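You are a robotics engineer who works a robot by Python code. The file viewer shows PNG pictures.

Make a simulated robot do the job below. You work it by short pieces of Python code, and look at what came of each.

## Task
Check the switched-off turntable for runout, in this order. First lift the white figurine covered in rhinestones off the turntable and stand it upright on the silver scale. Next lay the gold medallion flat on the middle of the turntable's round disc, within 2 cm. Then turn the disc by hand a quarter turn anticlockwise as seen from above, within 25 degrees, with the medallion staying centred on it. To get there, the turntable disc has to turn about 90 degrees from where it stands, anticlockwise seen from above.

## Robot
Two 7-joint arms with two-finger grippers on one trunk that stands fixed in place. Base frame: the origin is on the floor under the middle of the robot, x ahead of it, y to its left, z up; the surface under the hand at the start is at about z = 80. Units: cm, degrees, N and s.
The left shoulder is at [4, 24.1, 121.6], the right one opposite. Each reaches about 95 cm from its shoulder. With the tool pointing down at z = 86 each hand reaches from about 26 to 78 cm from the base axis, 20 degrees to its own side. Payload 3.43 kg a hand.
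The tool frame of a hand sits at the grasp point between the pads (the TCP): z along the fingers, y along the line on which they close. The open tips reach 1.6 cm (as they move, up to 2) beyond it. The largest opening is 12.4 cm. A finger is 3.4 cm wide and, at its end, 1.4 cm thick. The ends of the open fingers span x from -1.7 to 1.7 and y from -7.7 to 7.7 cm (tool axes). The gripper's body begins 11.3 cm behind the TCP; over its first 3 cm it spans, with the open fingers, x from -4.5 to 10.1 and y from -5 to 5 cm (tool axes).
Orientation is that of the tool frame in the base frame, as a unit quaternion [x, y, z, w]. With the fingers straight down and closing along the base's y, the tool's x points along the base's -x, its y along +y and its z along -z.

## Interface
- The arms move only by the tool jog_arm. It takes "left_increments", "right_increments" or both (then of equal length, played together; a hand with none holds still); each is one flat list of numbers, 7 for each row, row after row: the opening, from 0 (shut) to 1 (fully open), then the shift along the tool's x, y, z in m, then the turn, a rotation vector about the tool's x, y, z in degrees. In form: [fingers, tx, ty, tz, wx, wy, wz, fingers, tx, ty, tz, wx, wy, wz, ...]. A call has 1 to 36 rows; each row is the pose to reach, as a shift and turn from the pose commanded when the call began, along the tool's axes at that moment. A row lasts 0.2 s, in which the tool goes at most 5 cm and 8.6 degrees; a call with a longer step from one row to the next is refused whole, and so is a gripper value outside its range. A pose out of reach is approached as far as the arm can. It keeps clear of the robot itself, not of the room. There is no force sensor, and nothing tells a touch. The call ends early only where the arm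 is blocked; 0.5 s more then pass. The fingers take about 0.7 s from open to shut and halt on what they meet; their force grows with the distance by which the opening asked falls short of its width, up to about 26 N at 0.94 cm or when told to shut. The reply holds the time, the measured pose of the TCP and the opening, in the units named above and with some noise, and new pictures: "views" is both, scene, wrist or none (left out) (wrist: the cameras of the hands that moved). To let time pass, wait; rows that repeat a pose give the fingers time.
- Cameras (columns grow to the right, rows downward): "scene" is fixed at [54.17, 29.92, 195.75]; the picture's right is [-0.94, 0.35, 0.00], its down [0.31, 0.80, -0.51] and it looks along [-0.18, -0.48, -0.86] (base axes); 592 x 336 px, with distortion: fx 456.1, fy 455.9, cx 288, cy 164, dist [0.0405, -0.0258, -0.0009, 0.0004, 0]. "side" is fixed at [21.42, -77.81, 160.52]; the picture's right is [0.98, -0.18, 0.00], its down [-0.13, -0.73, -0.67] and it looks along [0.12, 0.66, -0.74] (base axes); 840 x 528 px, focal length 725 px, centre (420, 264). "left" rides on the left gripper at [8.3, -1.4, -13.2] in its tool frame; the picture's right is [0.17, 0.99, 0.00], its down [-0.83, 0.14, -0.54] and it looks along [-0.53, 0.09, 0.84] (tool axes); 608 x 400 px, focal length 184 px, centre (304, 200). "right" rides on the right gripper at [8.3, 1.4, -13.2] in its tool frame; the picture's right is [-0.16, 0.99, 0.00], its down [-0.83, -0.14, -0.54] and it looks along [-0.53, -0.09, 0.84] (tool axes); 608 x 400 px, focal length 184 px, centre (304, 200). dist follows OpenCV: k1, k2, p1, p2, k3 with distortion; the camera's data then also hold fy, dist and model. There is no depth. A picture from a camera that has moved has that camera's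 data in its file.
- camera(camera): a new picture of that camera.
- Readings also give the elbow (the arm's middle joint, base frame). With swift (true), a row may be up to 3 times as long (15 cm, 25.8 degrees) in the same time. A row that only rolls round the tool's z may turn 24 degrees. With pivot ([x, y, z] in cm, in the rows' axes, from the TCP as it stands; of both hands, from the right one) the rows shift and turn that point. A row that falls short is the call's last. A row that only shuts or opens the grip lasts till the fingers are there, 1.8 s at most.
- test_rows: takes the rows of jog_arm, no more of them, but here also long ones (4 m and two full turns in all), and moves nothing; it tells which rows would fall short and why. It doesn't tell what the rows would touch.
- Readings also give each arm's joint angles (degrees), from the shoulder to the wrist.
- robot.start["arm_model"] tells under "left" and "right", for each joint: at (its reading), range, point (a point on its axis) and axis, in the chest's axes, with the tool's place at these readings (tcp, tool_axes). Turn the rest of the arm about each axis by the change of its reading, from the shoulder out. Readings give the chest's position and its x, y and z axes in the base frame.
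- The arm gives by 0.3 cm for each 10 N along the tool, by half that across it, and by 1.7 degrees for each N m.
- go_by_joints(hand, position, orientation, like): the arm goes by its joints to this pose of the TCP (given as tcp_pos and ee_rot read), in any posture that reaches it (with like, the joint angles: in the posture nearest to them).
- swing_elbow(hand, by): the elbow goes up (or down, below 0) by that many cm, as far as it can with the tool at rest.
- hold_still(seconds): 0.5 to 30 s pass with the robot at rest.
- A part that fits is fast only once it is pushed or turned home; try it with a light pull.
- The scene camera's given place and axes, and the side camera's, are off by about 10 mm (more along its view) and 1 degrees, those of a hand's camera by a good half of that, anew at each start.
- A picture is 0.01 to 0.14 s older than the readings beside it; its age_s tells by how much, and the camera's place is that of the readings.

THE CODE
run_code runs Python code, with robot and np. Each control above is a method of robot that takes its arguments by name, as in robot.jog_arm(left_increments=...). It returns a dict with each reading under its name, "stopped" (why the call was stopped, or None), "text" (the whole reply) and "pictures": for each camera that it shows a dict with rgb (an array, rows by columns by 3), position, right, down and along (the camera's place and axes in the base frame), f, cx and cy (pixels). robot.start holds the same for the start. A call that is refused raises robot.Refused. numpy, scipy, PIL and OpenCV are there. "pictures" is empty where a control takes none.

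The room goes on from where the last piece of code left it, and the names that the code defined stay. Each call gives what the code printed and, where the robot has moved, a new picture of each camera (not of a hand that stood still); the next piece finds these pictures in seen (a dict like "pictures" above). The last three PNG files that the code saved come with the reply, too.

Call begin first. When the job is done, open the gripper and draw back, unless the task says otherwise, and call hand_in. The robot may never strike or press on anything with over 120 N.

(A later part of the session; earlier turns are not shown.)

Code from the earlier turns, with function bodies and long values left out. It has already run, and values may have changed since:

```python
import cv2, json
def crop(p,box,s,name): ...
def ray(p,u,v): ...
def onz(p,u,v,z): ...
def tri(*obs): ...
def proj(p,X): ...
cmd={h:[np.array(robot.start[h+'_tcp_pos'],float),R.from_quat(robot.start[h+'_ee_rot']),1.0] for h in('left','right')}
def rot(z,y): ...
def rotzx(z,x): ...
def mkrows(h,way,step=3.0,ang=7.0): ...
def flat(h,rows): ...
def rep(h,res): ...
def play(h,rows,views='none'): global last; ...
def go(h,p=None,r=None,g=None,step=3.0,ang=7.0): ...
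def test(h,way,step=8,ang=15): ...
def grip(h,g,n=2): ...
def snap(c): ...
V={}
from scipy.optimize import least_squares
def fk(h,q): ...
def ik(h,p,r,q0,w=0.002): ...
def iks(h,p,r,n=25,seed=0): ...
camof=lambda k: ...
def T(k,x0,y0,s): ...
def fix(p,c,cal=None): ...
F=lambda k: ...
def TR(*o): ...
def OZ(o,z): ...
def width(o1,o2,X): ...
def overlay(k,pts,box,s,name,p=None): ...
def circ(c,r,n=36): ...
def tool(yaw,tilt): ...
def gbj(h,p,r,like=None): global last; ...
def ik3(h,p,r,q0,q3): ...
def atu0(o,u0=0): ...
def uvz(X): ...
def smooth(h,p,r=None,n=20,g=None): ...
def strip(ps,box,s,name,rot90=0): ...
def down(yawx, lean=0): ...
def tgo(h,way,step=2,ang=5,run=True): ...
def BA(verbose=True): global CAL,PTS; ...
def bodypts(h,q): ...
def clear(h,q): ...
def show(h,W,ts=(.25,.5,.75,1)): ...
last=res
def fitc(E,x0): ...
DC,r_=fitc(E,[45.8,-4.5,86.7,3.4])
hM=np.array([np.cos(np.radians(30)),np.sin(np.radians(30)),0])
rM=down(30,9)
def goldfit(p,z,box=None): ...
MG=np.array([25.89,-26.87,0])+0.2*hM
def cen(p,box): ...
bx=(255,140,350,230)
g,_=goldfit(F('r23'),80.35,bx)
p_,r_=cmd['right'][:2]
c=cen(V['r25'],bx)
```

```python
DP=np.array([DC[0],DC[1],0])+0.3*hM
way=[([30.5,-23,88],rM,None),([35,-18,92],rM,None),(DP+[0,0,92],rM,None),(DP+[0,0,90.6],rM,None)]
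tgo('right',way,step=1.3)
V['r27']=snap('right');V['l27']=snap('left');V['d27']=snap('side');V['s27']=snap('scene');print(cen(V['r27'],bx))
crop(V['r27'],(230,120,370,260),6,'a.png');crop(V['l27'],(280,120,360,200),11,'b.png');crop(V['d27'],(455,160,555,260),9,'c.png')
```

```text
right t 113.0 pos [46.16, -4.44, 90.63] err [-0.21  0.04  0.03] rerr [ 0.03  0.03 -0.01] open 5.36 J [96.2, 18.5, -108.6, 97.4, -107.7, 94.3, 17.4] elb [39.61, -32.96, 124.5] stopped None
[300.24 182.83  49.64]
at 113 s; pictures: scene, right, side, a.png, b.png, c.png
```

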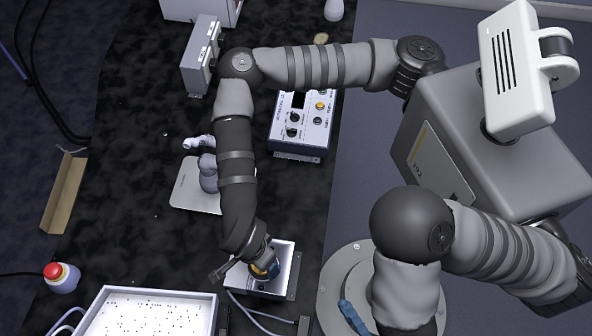

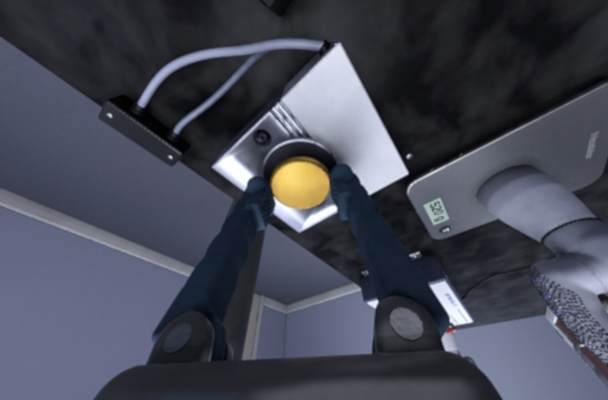

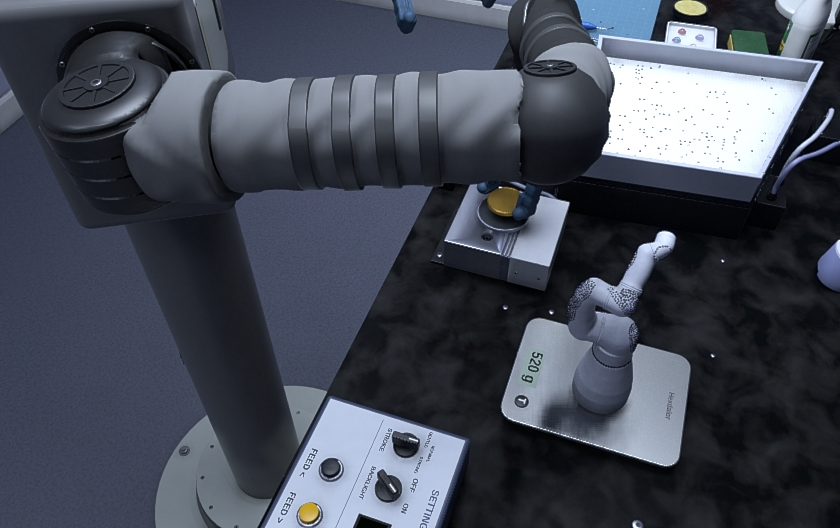

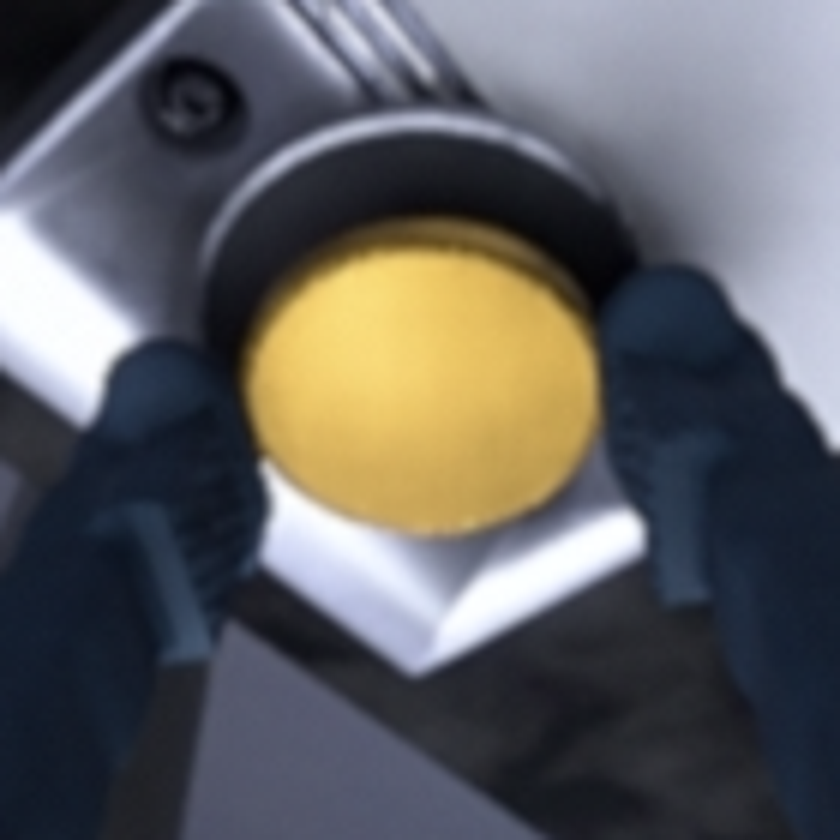

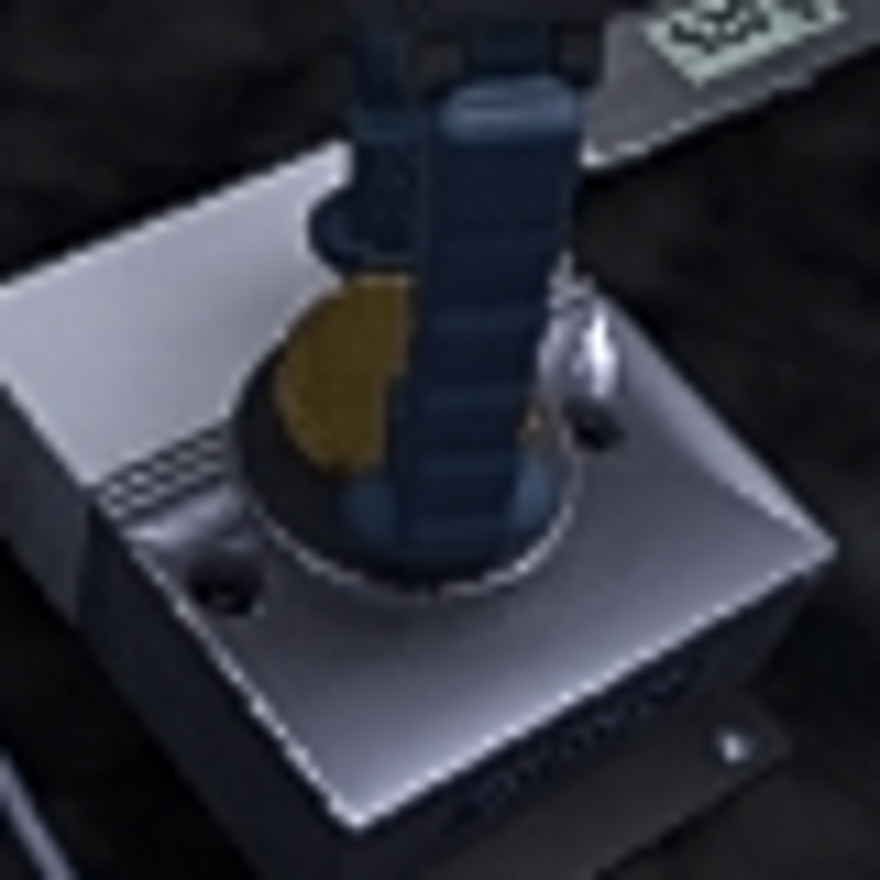

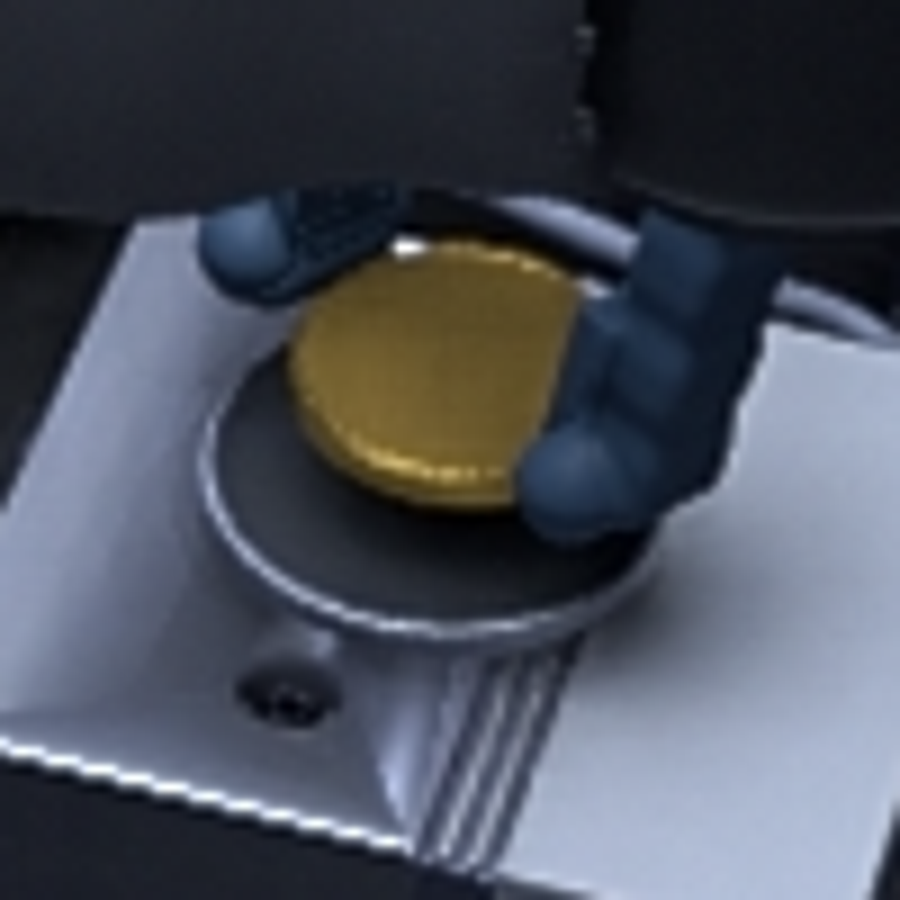

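```python
DP=DP+[0.1,0,0]
go('right',DP+[0,0,89.7],step=0.3)
for z in(89.5,89.35,89.2,89.05,88.9):
    res=play('right',[(DP+[0,0,z],rM,0.35)]*2);print(z,cen(snap('right'),bx))
    if res['right_tcp_pos'][2]-z>0.17:break
V['r28']=snap('right');V['d28']=snap('side')
crop(V['r28'],(230,120,370,260),6,'a.png');crop(V['d28'],(455,160,555,260),9,'c.png')
```

```text
right t 114.3 pos [46.49, -4.49, 89.7] err [ 0.02 -0.01  0.  ] rerr [ 0.03  0.03 -0.01] open 5.36 J [95.3, 18.4, -109.0, 97.0, -108.2, 93.5, 17.5] elb [39.64, -32.94, 123.85] stopped None
right t 114.9 pos [46.23, -4.45, 89.54] err [-0.24  0.03  0.04] rerr [ 0.03  0.03 -0.01] open 5.36 J [95.2, 18.4, -109.1, 97.0, -108.3, 93.4, 17.6] elb [39.7, -33.03, 123.75] stopped None
89.5 [300.01 183.48  49.45]
right t 115.3 pos [46.27, -4.53, 89.41] err [-0.2  -0.05  0.06] rerr [ 0.03  0.03 -0.01] open 5.36 J [95.1, 18.4, -109.1, 96.9, -108.3, 93.3, 17.6] elb [39.68, -32.91, 123.5] stopped None
89.35 [300.  183.6  49.5]
right t 115.9 pos [46.32, -4.38, 89.15] err [-0.15  0.1  -0.05] rerr [ 0.03  0.03 -0.01] open 5.36 J [94.9, 18.4, -109.2, 96.8, -108.4, 93.2, 17.7] elb [39.57, -32.98, 123.45] stopped None
89.2 [299.99 183.86  49.19]
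right t 116.3 pos [46.32, -4.38, 89.14] err [-0.15  0.1   0.09] rerr [ 0.03  0.03 -0.01] open 5.36 J [94.9, 18.3, -109.3, 96.8, -108.5, 93.2, 17.7] elb [39.82, -33.09, 123.48] stopped None
89.05 [299.98 183.85  49.3 ]
right t 116.9 pos [46.32, -4.37, 89.13] err [-0.15  0.11  0.23] rerr [-0.05 -0.11  0.  ] open 5.36 J [94.9, 18.2, -109.3, 96.7, -108.5, 93.2, 17.7] elb [39.82, -33.09, 123.48] stopped None
88.9 [300.03 183.9   49.29]
at 117 s; pictures: scene, right, side, a.png, c.png
```

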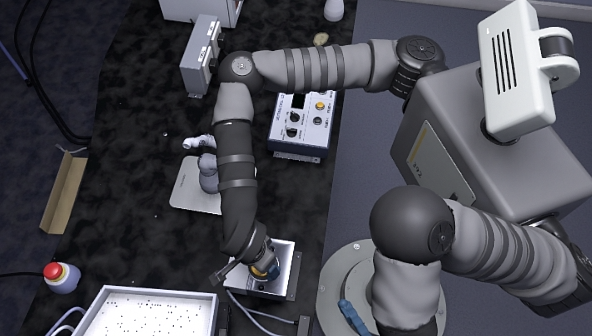

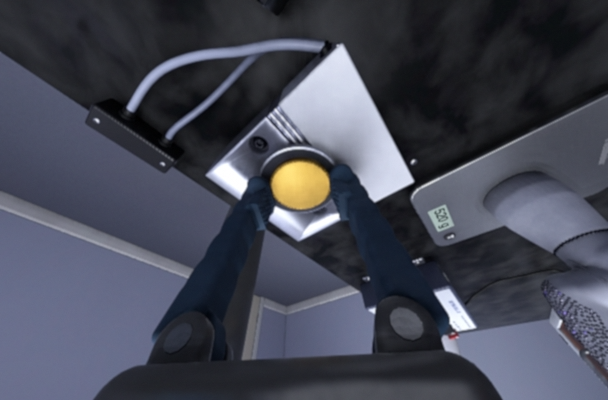

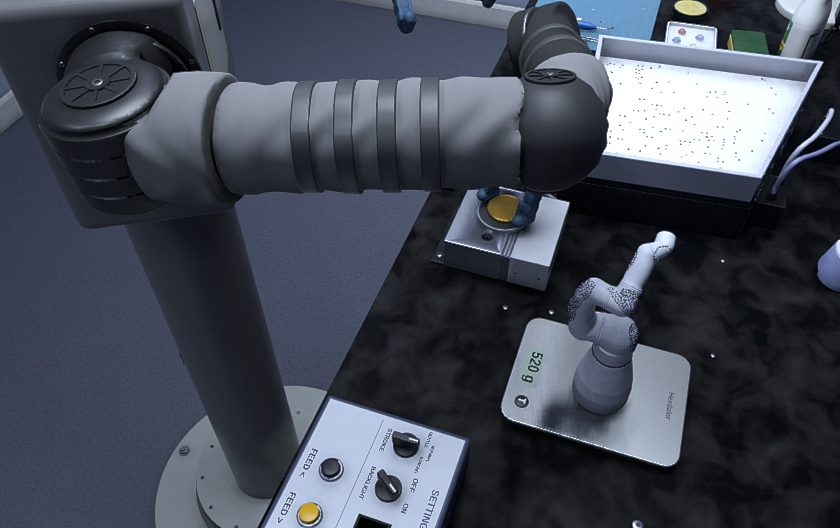

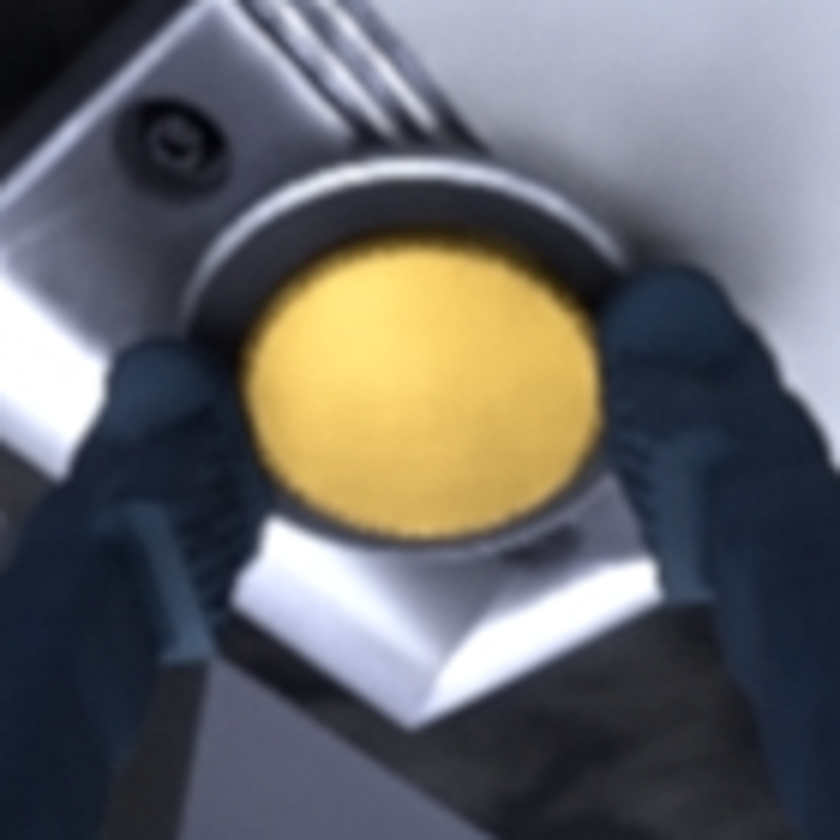

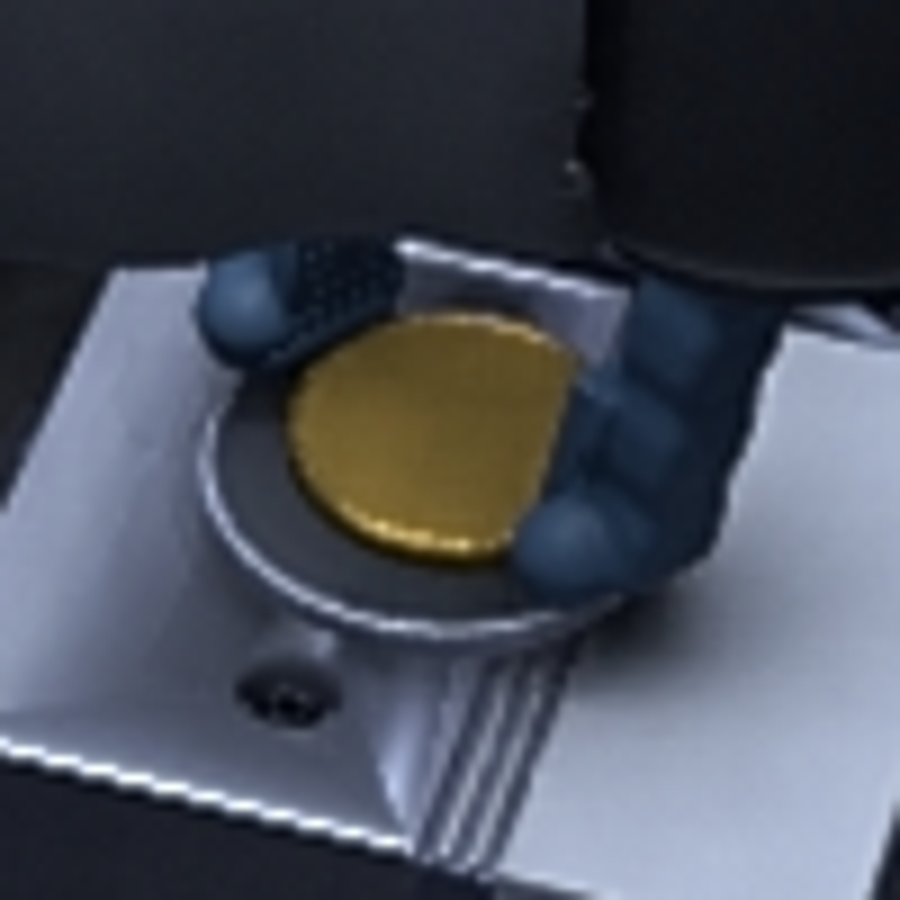

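```python
play('right',[(DP+[0,0,89.2],rM,0.35)]*2)
play('right',[(DP+[0,0,89.2],rM,g) for g in(0.39,0.42,0.45,0.48,0.51,0.51)])
go('right',DP+[0,0,91],step=0.5)
go('right',np.array([DC[0],DC[1],93.5]),down(30,0),g=0.78,step=1,ang=3)
V['r29']=snap('right');V['d29']=snap('side');V['l29']=snap('left')
crop(V['r29'],(230,90,370,230),6,'a.png');crop(V['d29'],(455,160,555,260),9,'c.png');crop(V['l29'],(280,120,360,200),11,'b.png')
print(goldfit(F('r29'),87.4,(255,120,350,210)),goldfit(F('d29'),87.4,(470,180,540,240)),DC)
```

```text
right t 117.3 pos [46.32, -4.37, 89.14] err [-0.15  0.11 -0.06] rerr [-0.05 -0.11  0.  ] open 5.36 J [94.9, 18.3, -109.3, 96.8, -108.5, 93.2, 17.8] elb [39.82, -33.09, 123.48] stopped None
right t 119.3 pos [46.32, -4.37, 89.13] err [-0.15  0.11 -0.07] rerr [-0.05 -0.11  0.  ] open 6.31 J [94.9, 18.3, -109.3, 96.8, -108.5, 93.2, 17.8] elb [39.82, -33.09, 123.48] stopped None
right t 120.6 pos [46.44, -4.37, 90.99] err [-0.03  0.11 -0.01] rerr [ 0.03  0.03 -0.01] open 6.31 J [96.6, 18.5, -108.6, 97.3, -107.4, 94.6, 17.1] elb [39.61, -32.99, 124.74] stopped None
right t 121.7 pos [46.17, -4.66, 93.55] err [ 0.06 -0.03  0.05] rerr [-0.03  0.11 -0.09] open 9.73 J [98.8, 23.7, -106.2, 107.2, -112.5, 90.2, 25.2] elb [38.37, -36.3, 125.9] stopped None
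(array([46.41, -4.54,  2.85]), np.float64(0.03428094944581419)) (array([46.4 , -4.57,  2.67]), np.float64(0.07832534024907249)) [46.11 -4.63 86.91  3.63]
at 122 s; pictures: scene, right, side, a.png, c.png, b.png
```

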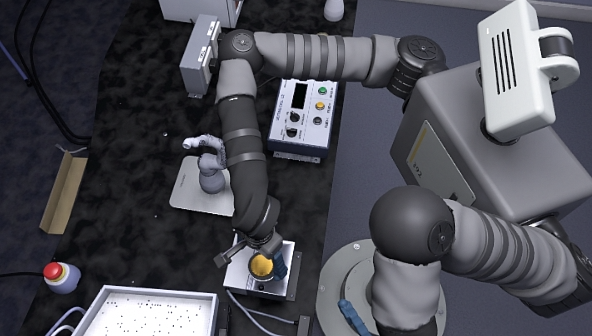

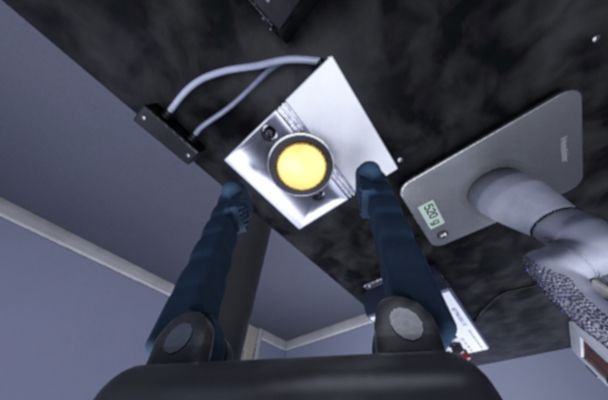

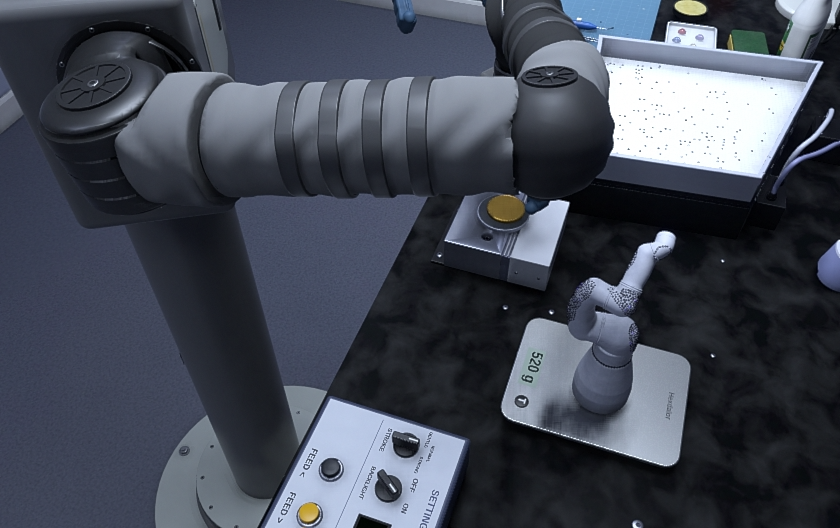

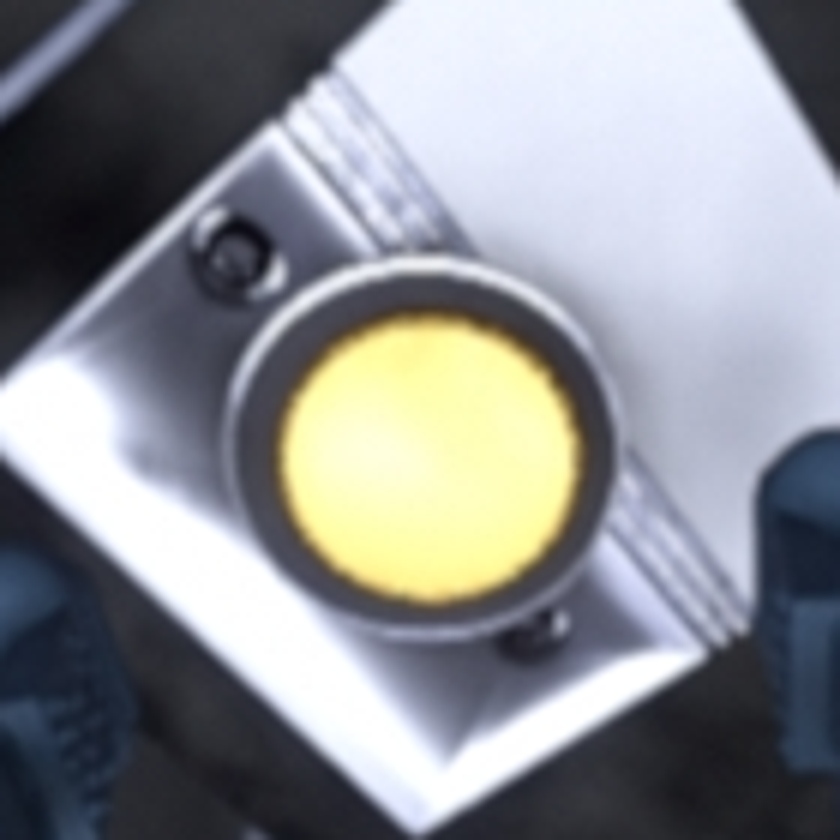

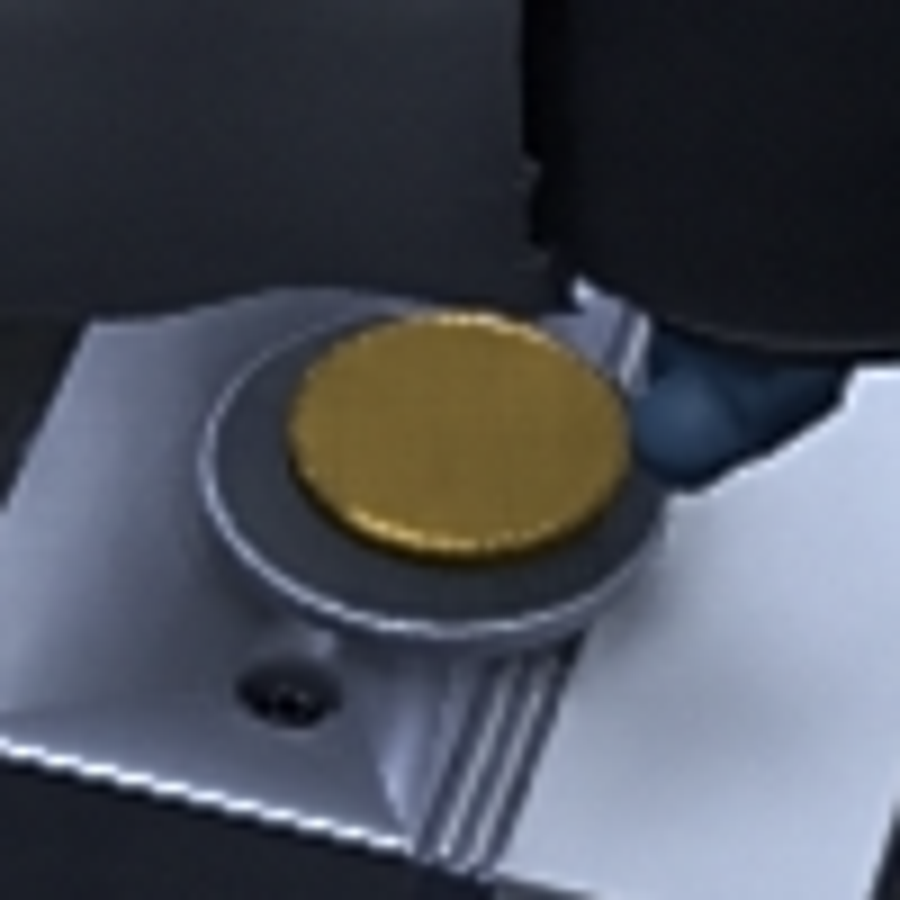

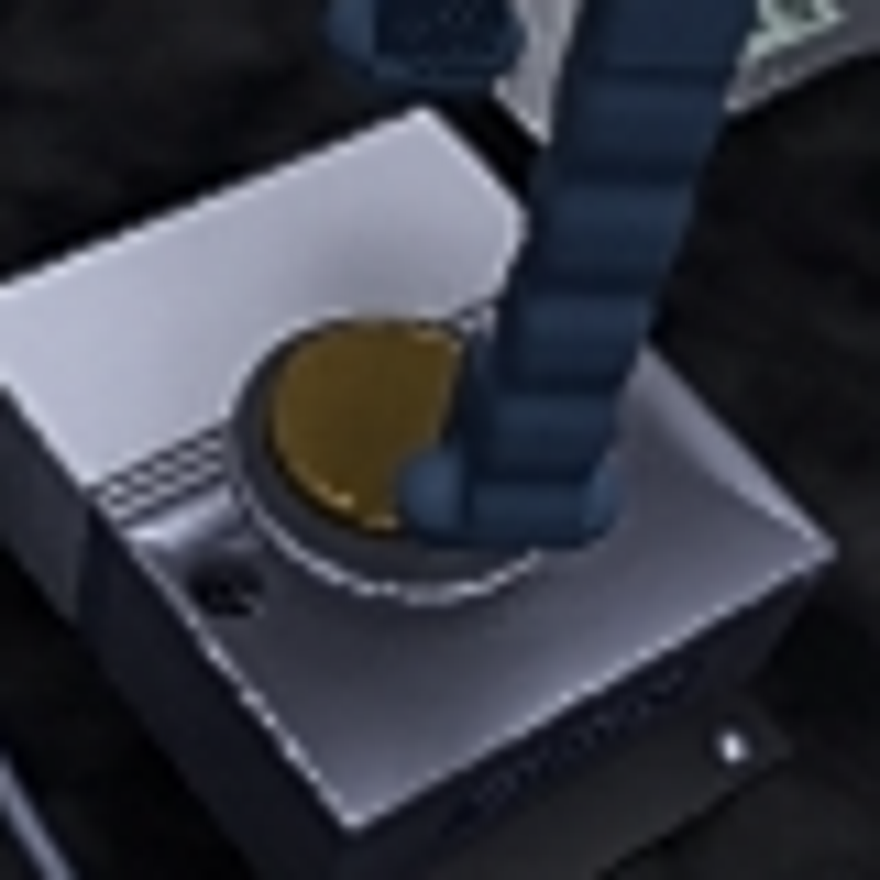

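```python
C0=np.array([DC[0],DC[1],0])
way=[(C0+[0,0,94],down(90,0),None),(C0+[0,0,94],down(135,0),None),(C0+[-2,1,92.5],down(140,18),None)]
tgo('right',way,ang=7)
V['r30']=snap('right')
crop(V['r30'],(240,90,380,230),6,'a.png')
```

```text
right t 126.1 pos [44.23, -3.68, 92.54] err [ 0.12 -0.05  0.04] rerr [ 0.07 -0.03 -0.12] open 9.73 J [110.3, 9.6, -120.0, 114.8, -118.6, 85.8, -62.2] elb [38.58, -27.56, 132.65] stopped None
at 126 s; pictures: scene, right, side, a.png
```

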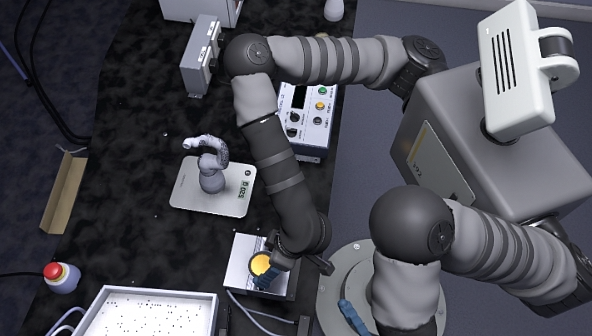

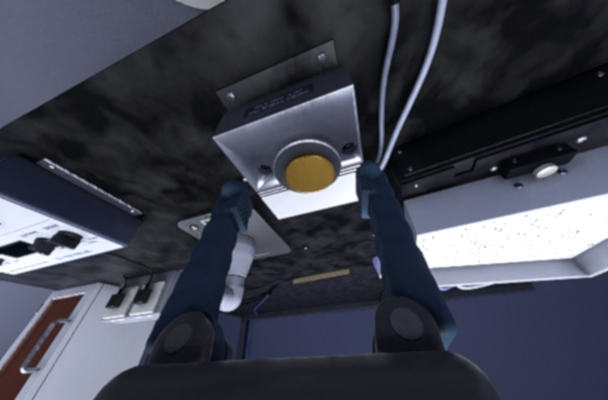

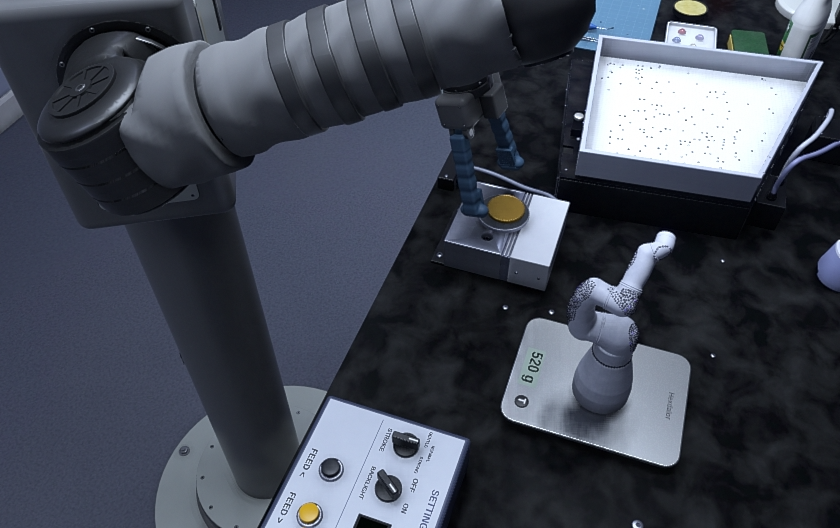

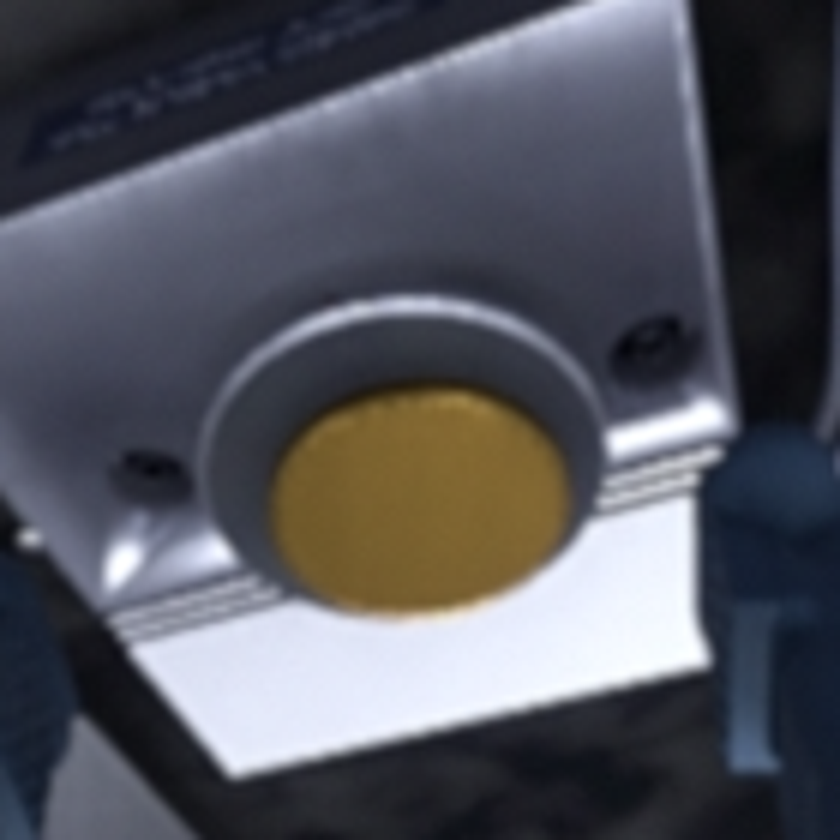

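```python
def avg(c,n=6):
    ps=[]
    for i in range(n):
        ps.append(snap(c))
        if i<n-1 and i%2==1: robot.hold_still(seconds=0.5)
    p=dict(ps[-1]);p['rgb']=np.mean([np.asarray(q['rgb']).astype(float) for q in ps],0);return p
def enh(p,box,s,name,gain=2.2,off=30):
    q=dict(p);q['rgb']=np.clip((np.asarray(p['rgb']).astype(float)-off)*gain,0,255);crop(q,box,s,name)
V['r31']=avg('right');V['d31']=avg('side');V['s31']=avg('scene');V['l31']=avg('left')
enh(V['r31'],(265,120,350,200),10,'a.png');enh(V['d31'],(465,180,540,245),11,'b.png');enh(V['l31'],(290,140,345,190),14,'c.png')
print(OZ(('r30',240+330/6,90+298/6),86.5)-DC[:3])
```

```text
[-3.51  2.09 -0.41]
at 130 s; pictures: scene, side, a.png, b.png, c.png
```

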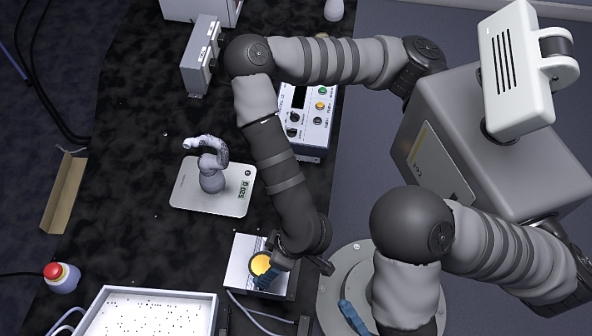

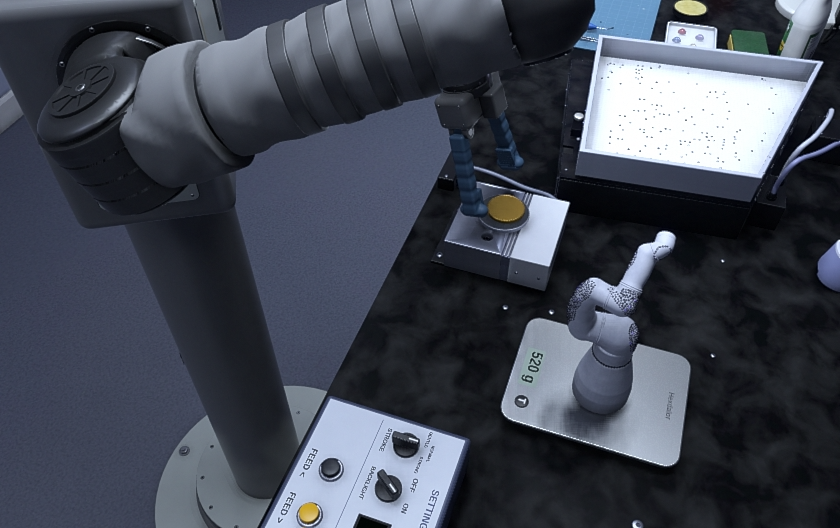

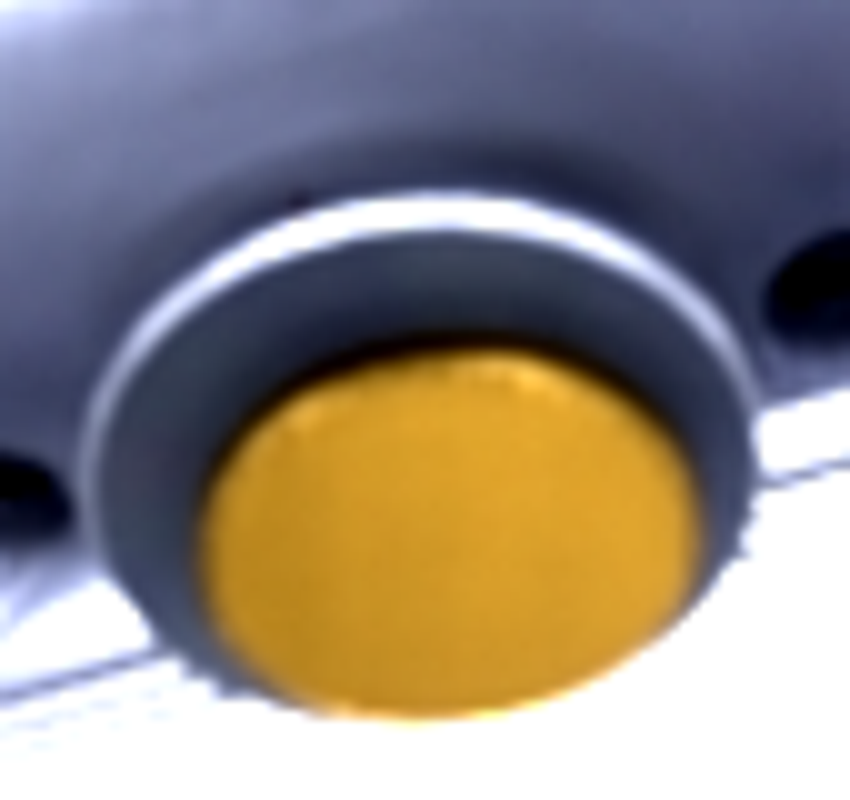

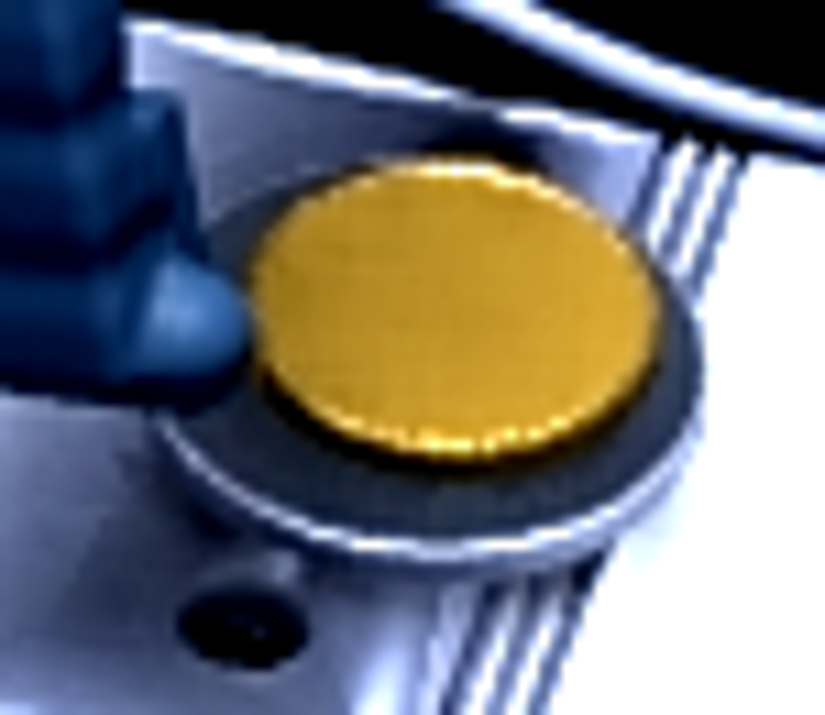

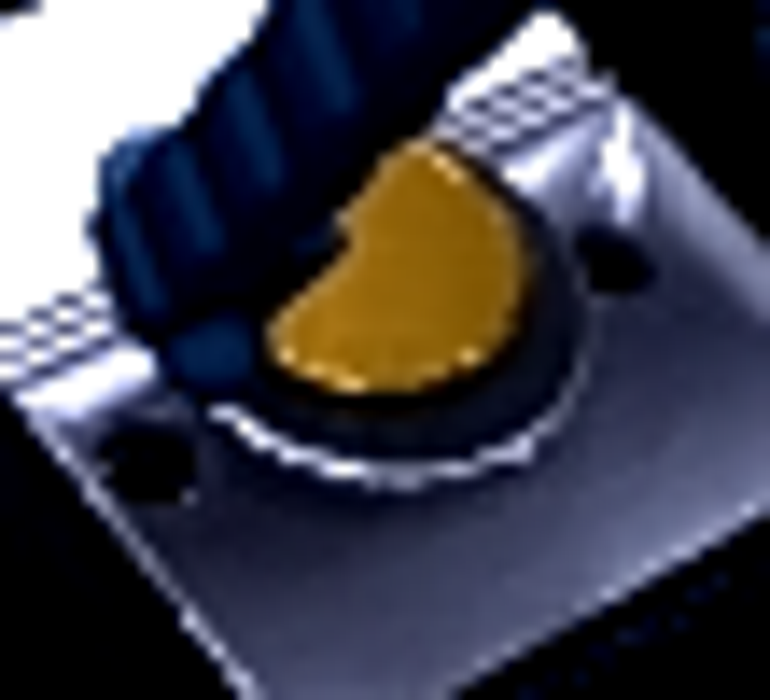

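```python
Y0=115
ok=tgo('right',[(C0+[0,0,91],down(Y0,0),0.76)],step=1,ang=5)
V['r32']=avg('right',2)
ok=tgo('right',[(C0+[0,0,91],down(Y0+90,0),None)],ang=7)
if ok:
    V['r33']=avg('right',2)
    strip([V['r32'],V['r33']],(250,120,350,220),6,'a.png')
    for k in('r32','r33'):print(goldfit(F(k),87.4,(255,120,350,220)))
def ringfit(p,c0=DC):
    im=np.asarray(p['rgb']).astype(float).mean(2).astype(np.float32);X=[]
    for t in np.radians(np.arange(0,360,6)):
        rr=np.linspace(3.2,4.0,41);Pw=[np.array([c0[0]+r*np.cos(t),c0[1]+r*np.sin(t),86.9]) for r in rr]
        uv=np.array([proj(p,x) for x in Pw])-0.5
        val=cv2.remap(im,uv[:,0].astype(np.float32)[None],uv[:,1].astype(np.float32)[None],cv2.INTER_CUBIC)[0]
        d=np.gradient(val);i=np.argmax(d)
        if d[i]>1.5 and 2<i<38:X.append(Pw[i][:2])
    X=np.array(X);s=least_squares(lambda x:np.linalg.norm(X-x[:2],axis=1)-x[2],[c0[0],c0[1],3.6],loss='soft_l1',f_scale=.03)
    return s.x,len(X),np.median(abs(s.fun))
for k in('r19','r20','r29','r31','r32','r33','d15','d31'):
    if k in V:print(k,ringfit(F(k)))
```

```text
right t 132.0 pos [45.97, -4.64, 90.94] err [-0.14 -0.01 -0.06] rerr [-0.13  0.22 -0.25] open 9.41 J [101.2, 21.6, -113.4, 106.5, -108.1, 81.7, -56.5] elb [38.97, -34.86, 127.36] stopped None
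right t 135.1 pos [45.99, -4.65, 90.99] err [-0.12 -0.02 -0.01] rerr [ 0.02 -0.11  0.18] open 9.41 J [106.1, 19.6, -119.2, 106.8, -102.2, 74.8, -144.8] elb [38.45, -33.75, 129.91] stopped None
(array([46.42, -4.57,  2.75]), np.float64(0.03926661056110511))
(array([46.43, -4.49,  2.79]), np.float64(0.037498606134434155))
r19 (array([46.19, -4.61,  3.58]), 60, np.float64(0.03004124621720572))
r20 (array([46.03, -4.61,  3.62]), 60, np.float64(0.025916041098919207))
r29 (array([46.19, -4.5 ,  3.62]), 60, np.float64(0.03369018598310203))
r31 (array([46.04, -4.57,  3.69]), 60, np.float64(0.02387155076421421))
r32 (array([46.11, -4.56,  3.68]), 60, np.float64(0.022544021934330916))
r33 (array([46.08, -4.56,  3.67]), 60, np.float64(0.0257826857426513))
d15 (array([46.07, -4.75,  3.68]), 58, np.float64(0.027997741057862013))
d31 (array([46.07, -4.76,  3.67]), 48, np.float64(0.04461812121506514))
at 135 s; pictures: scene, right, side, a.png
```

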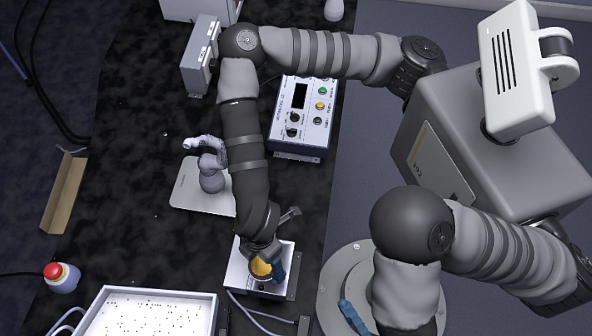

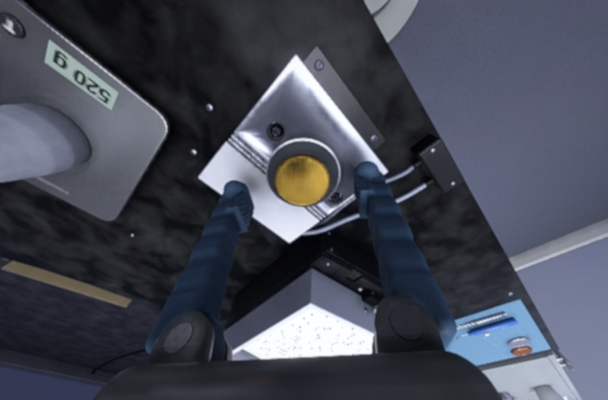

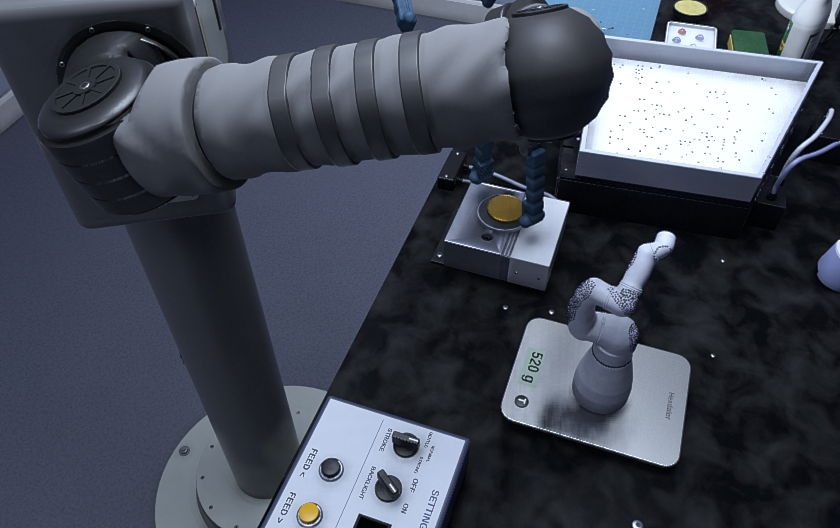

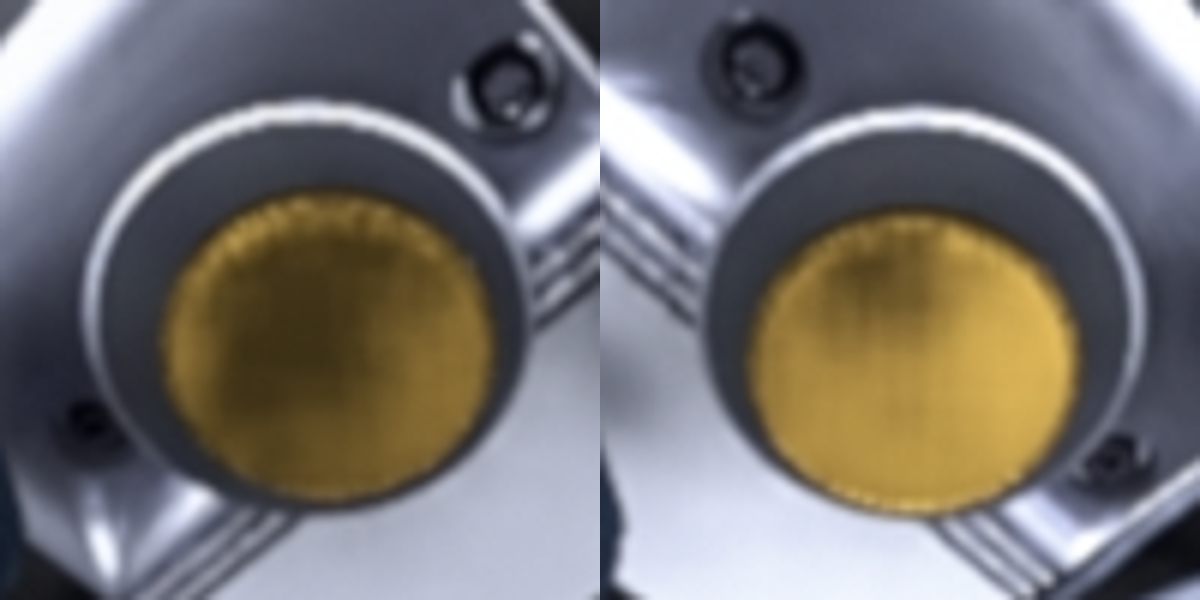

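```python
C0=np.array([46.15,-4.56,0])
tgo('right',[(C0+[0,0,91],down(Y0,0),0.73)],ang=7)
go('right',C0+[0,0,88.6],step=0.6)
rT=down(Y0,0)
for z in(88.4,88.25,88.1,87.95,87.8,87.65):
    res=play('right',[(C0+[0,0,z],rT,0.73)]*2);print(z,cen(snap('right'),bx))
    if res['right_tcp_pos'][2]-z>0.17:break
V['r34']=snap('right');V['d34']=snap('side')
crop(V['r34'],(230,120,370,260),6,'a.png');crop(V['d34'],(455,160,555,260),9,'c.png')
```

```text
right t 138.2 pos [46.06, -4.61, 90.98] err [-0.09 -0.05 -0.02] rerr [-0.07  0.32  0.16] open 9.0 J [101.2, 21.5, -113.3, 106.3, -108.1, 81.8, -57.0] elb [38.44, -34.89, 127.24] stopped None
right t 139.6 pos [46.06, -4.52, 88.58] err [-0.09  0.04 -0.02] rerr [-0.07  0.32  0.32] open 9.0 J [98.9, 21.0, -114.4, 105.6, -109.8, 80.0, -55.9] elb [39.08, -34.58, 125.4] stopped None
right t 140.2 pos [46.11, -4.58, 88.37] err [-0.04 -0.02 -0.03] rerr [-0.07  0.32  0.32] open 9.0 J [98.7, 21.0, -114.5, 105.5, -110.0, 79.8, -55.8] elb [39.17, -34.75, 125.3] stopped None
88.4 [303.41 189.1   48.98]
right t 140.8 pos [46.05, -4.6, 88.19] err [-0.1  -0.04 -0.06] rerr [-0.07  0.32  0.32] open 9.0 J [98.5, 20.9, -114.6, 105.4, -110.1, 79.6, -55.7] elb [39.0, -34.37, 125.55] stopped None
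88.25 [303.05 190.74  48.13]
right t 141.5 pos [46.18, -4.69, 87.96] err [ 0.03 -0.13 -0.14] rerr [-0.07  0.32  0.32] open 9.0 J [98.3, 20.8, -114.7, 105.3, -110.3, 79.5, -55.6] elb [38.97, -34.81, 125.31] stopped None
88.1 [303.01 191.84  48.02]
right t 142.0 pos [46.27, -4.64, 87.92] err [ 0.12 -0.08 -0.03] rerr [-0.04  0.16  0.32] open 9.0 J [98.2, 20.8, -114.7, 105.1, -110.3, 79.4, -55.8] elb [39.2, -34.62, 125.5] stopped None
87.95 [302.11 192.01  48.21]
right t 142.9 pos [46.25, -4.61, 87.89] err [ 0.1  -0.05  0.09] rerr [ 0.1  -0.06 -0.09] open 9.0 J [98.2, 20.9, -114.7, 105.4, -110.6, 79.3, -55.0] elb [39.2, -34.62, 125.5] stopped None
87.8 [302.11 192.04  46.34]
right t 143.3 pos [46.25, -4.61, 87.89] err [ 0.1  -0.05  0.24] rerr [ 0.1  -0.06 -0.09] open 9.0 J [98.1, 20.9, -114.7, 105.3, -110.6, 79.3, -55.0] elb [39.2, -34.62, 125.5] stopped None
87.65 [302.1  192.37  48.74]
at 143 s; pictures: scene, right, side, a.png, c.png
```

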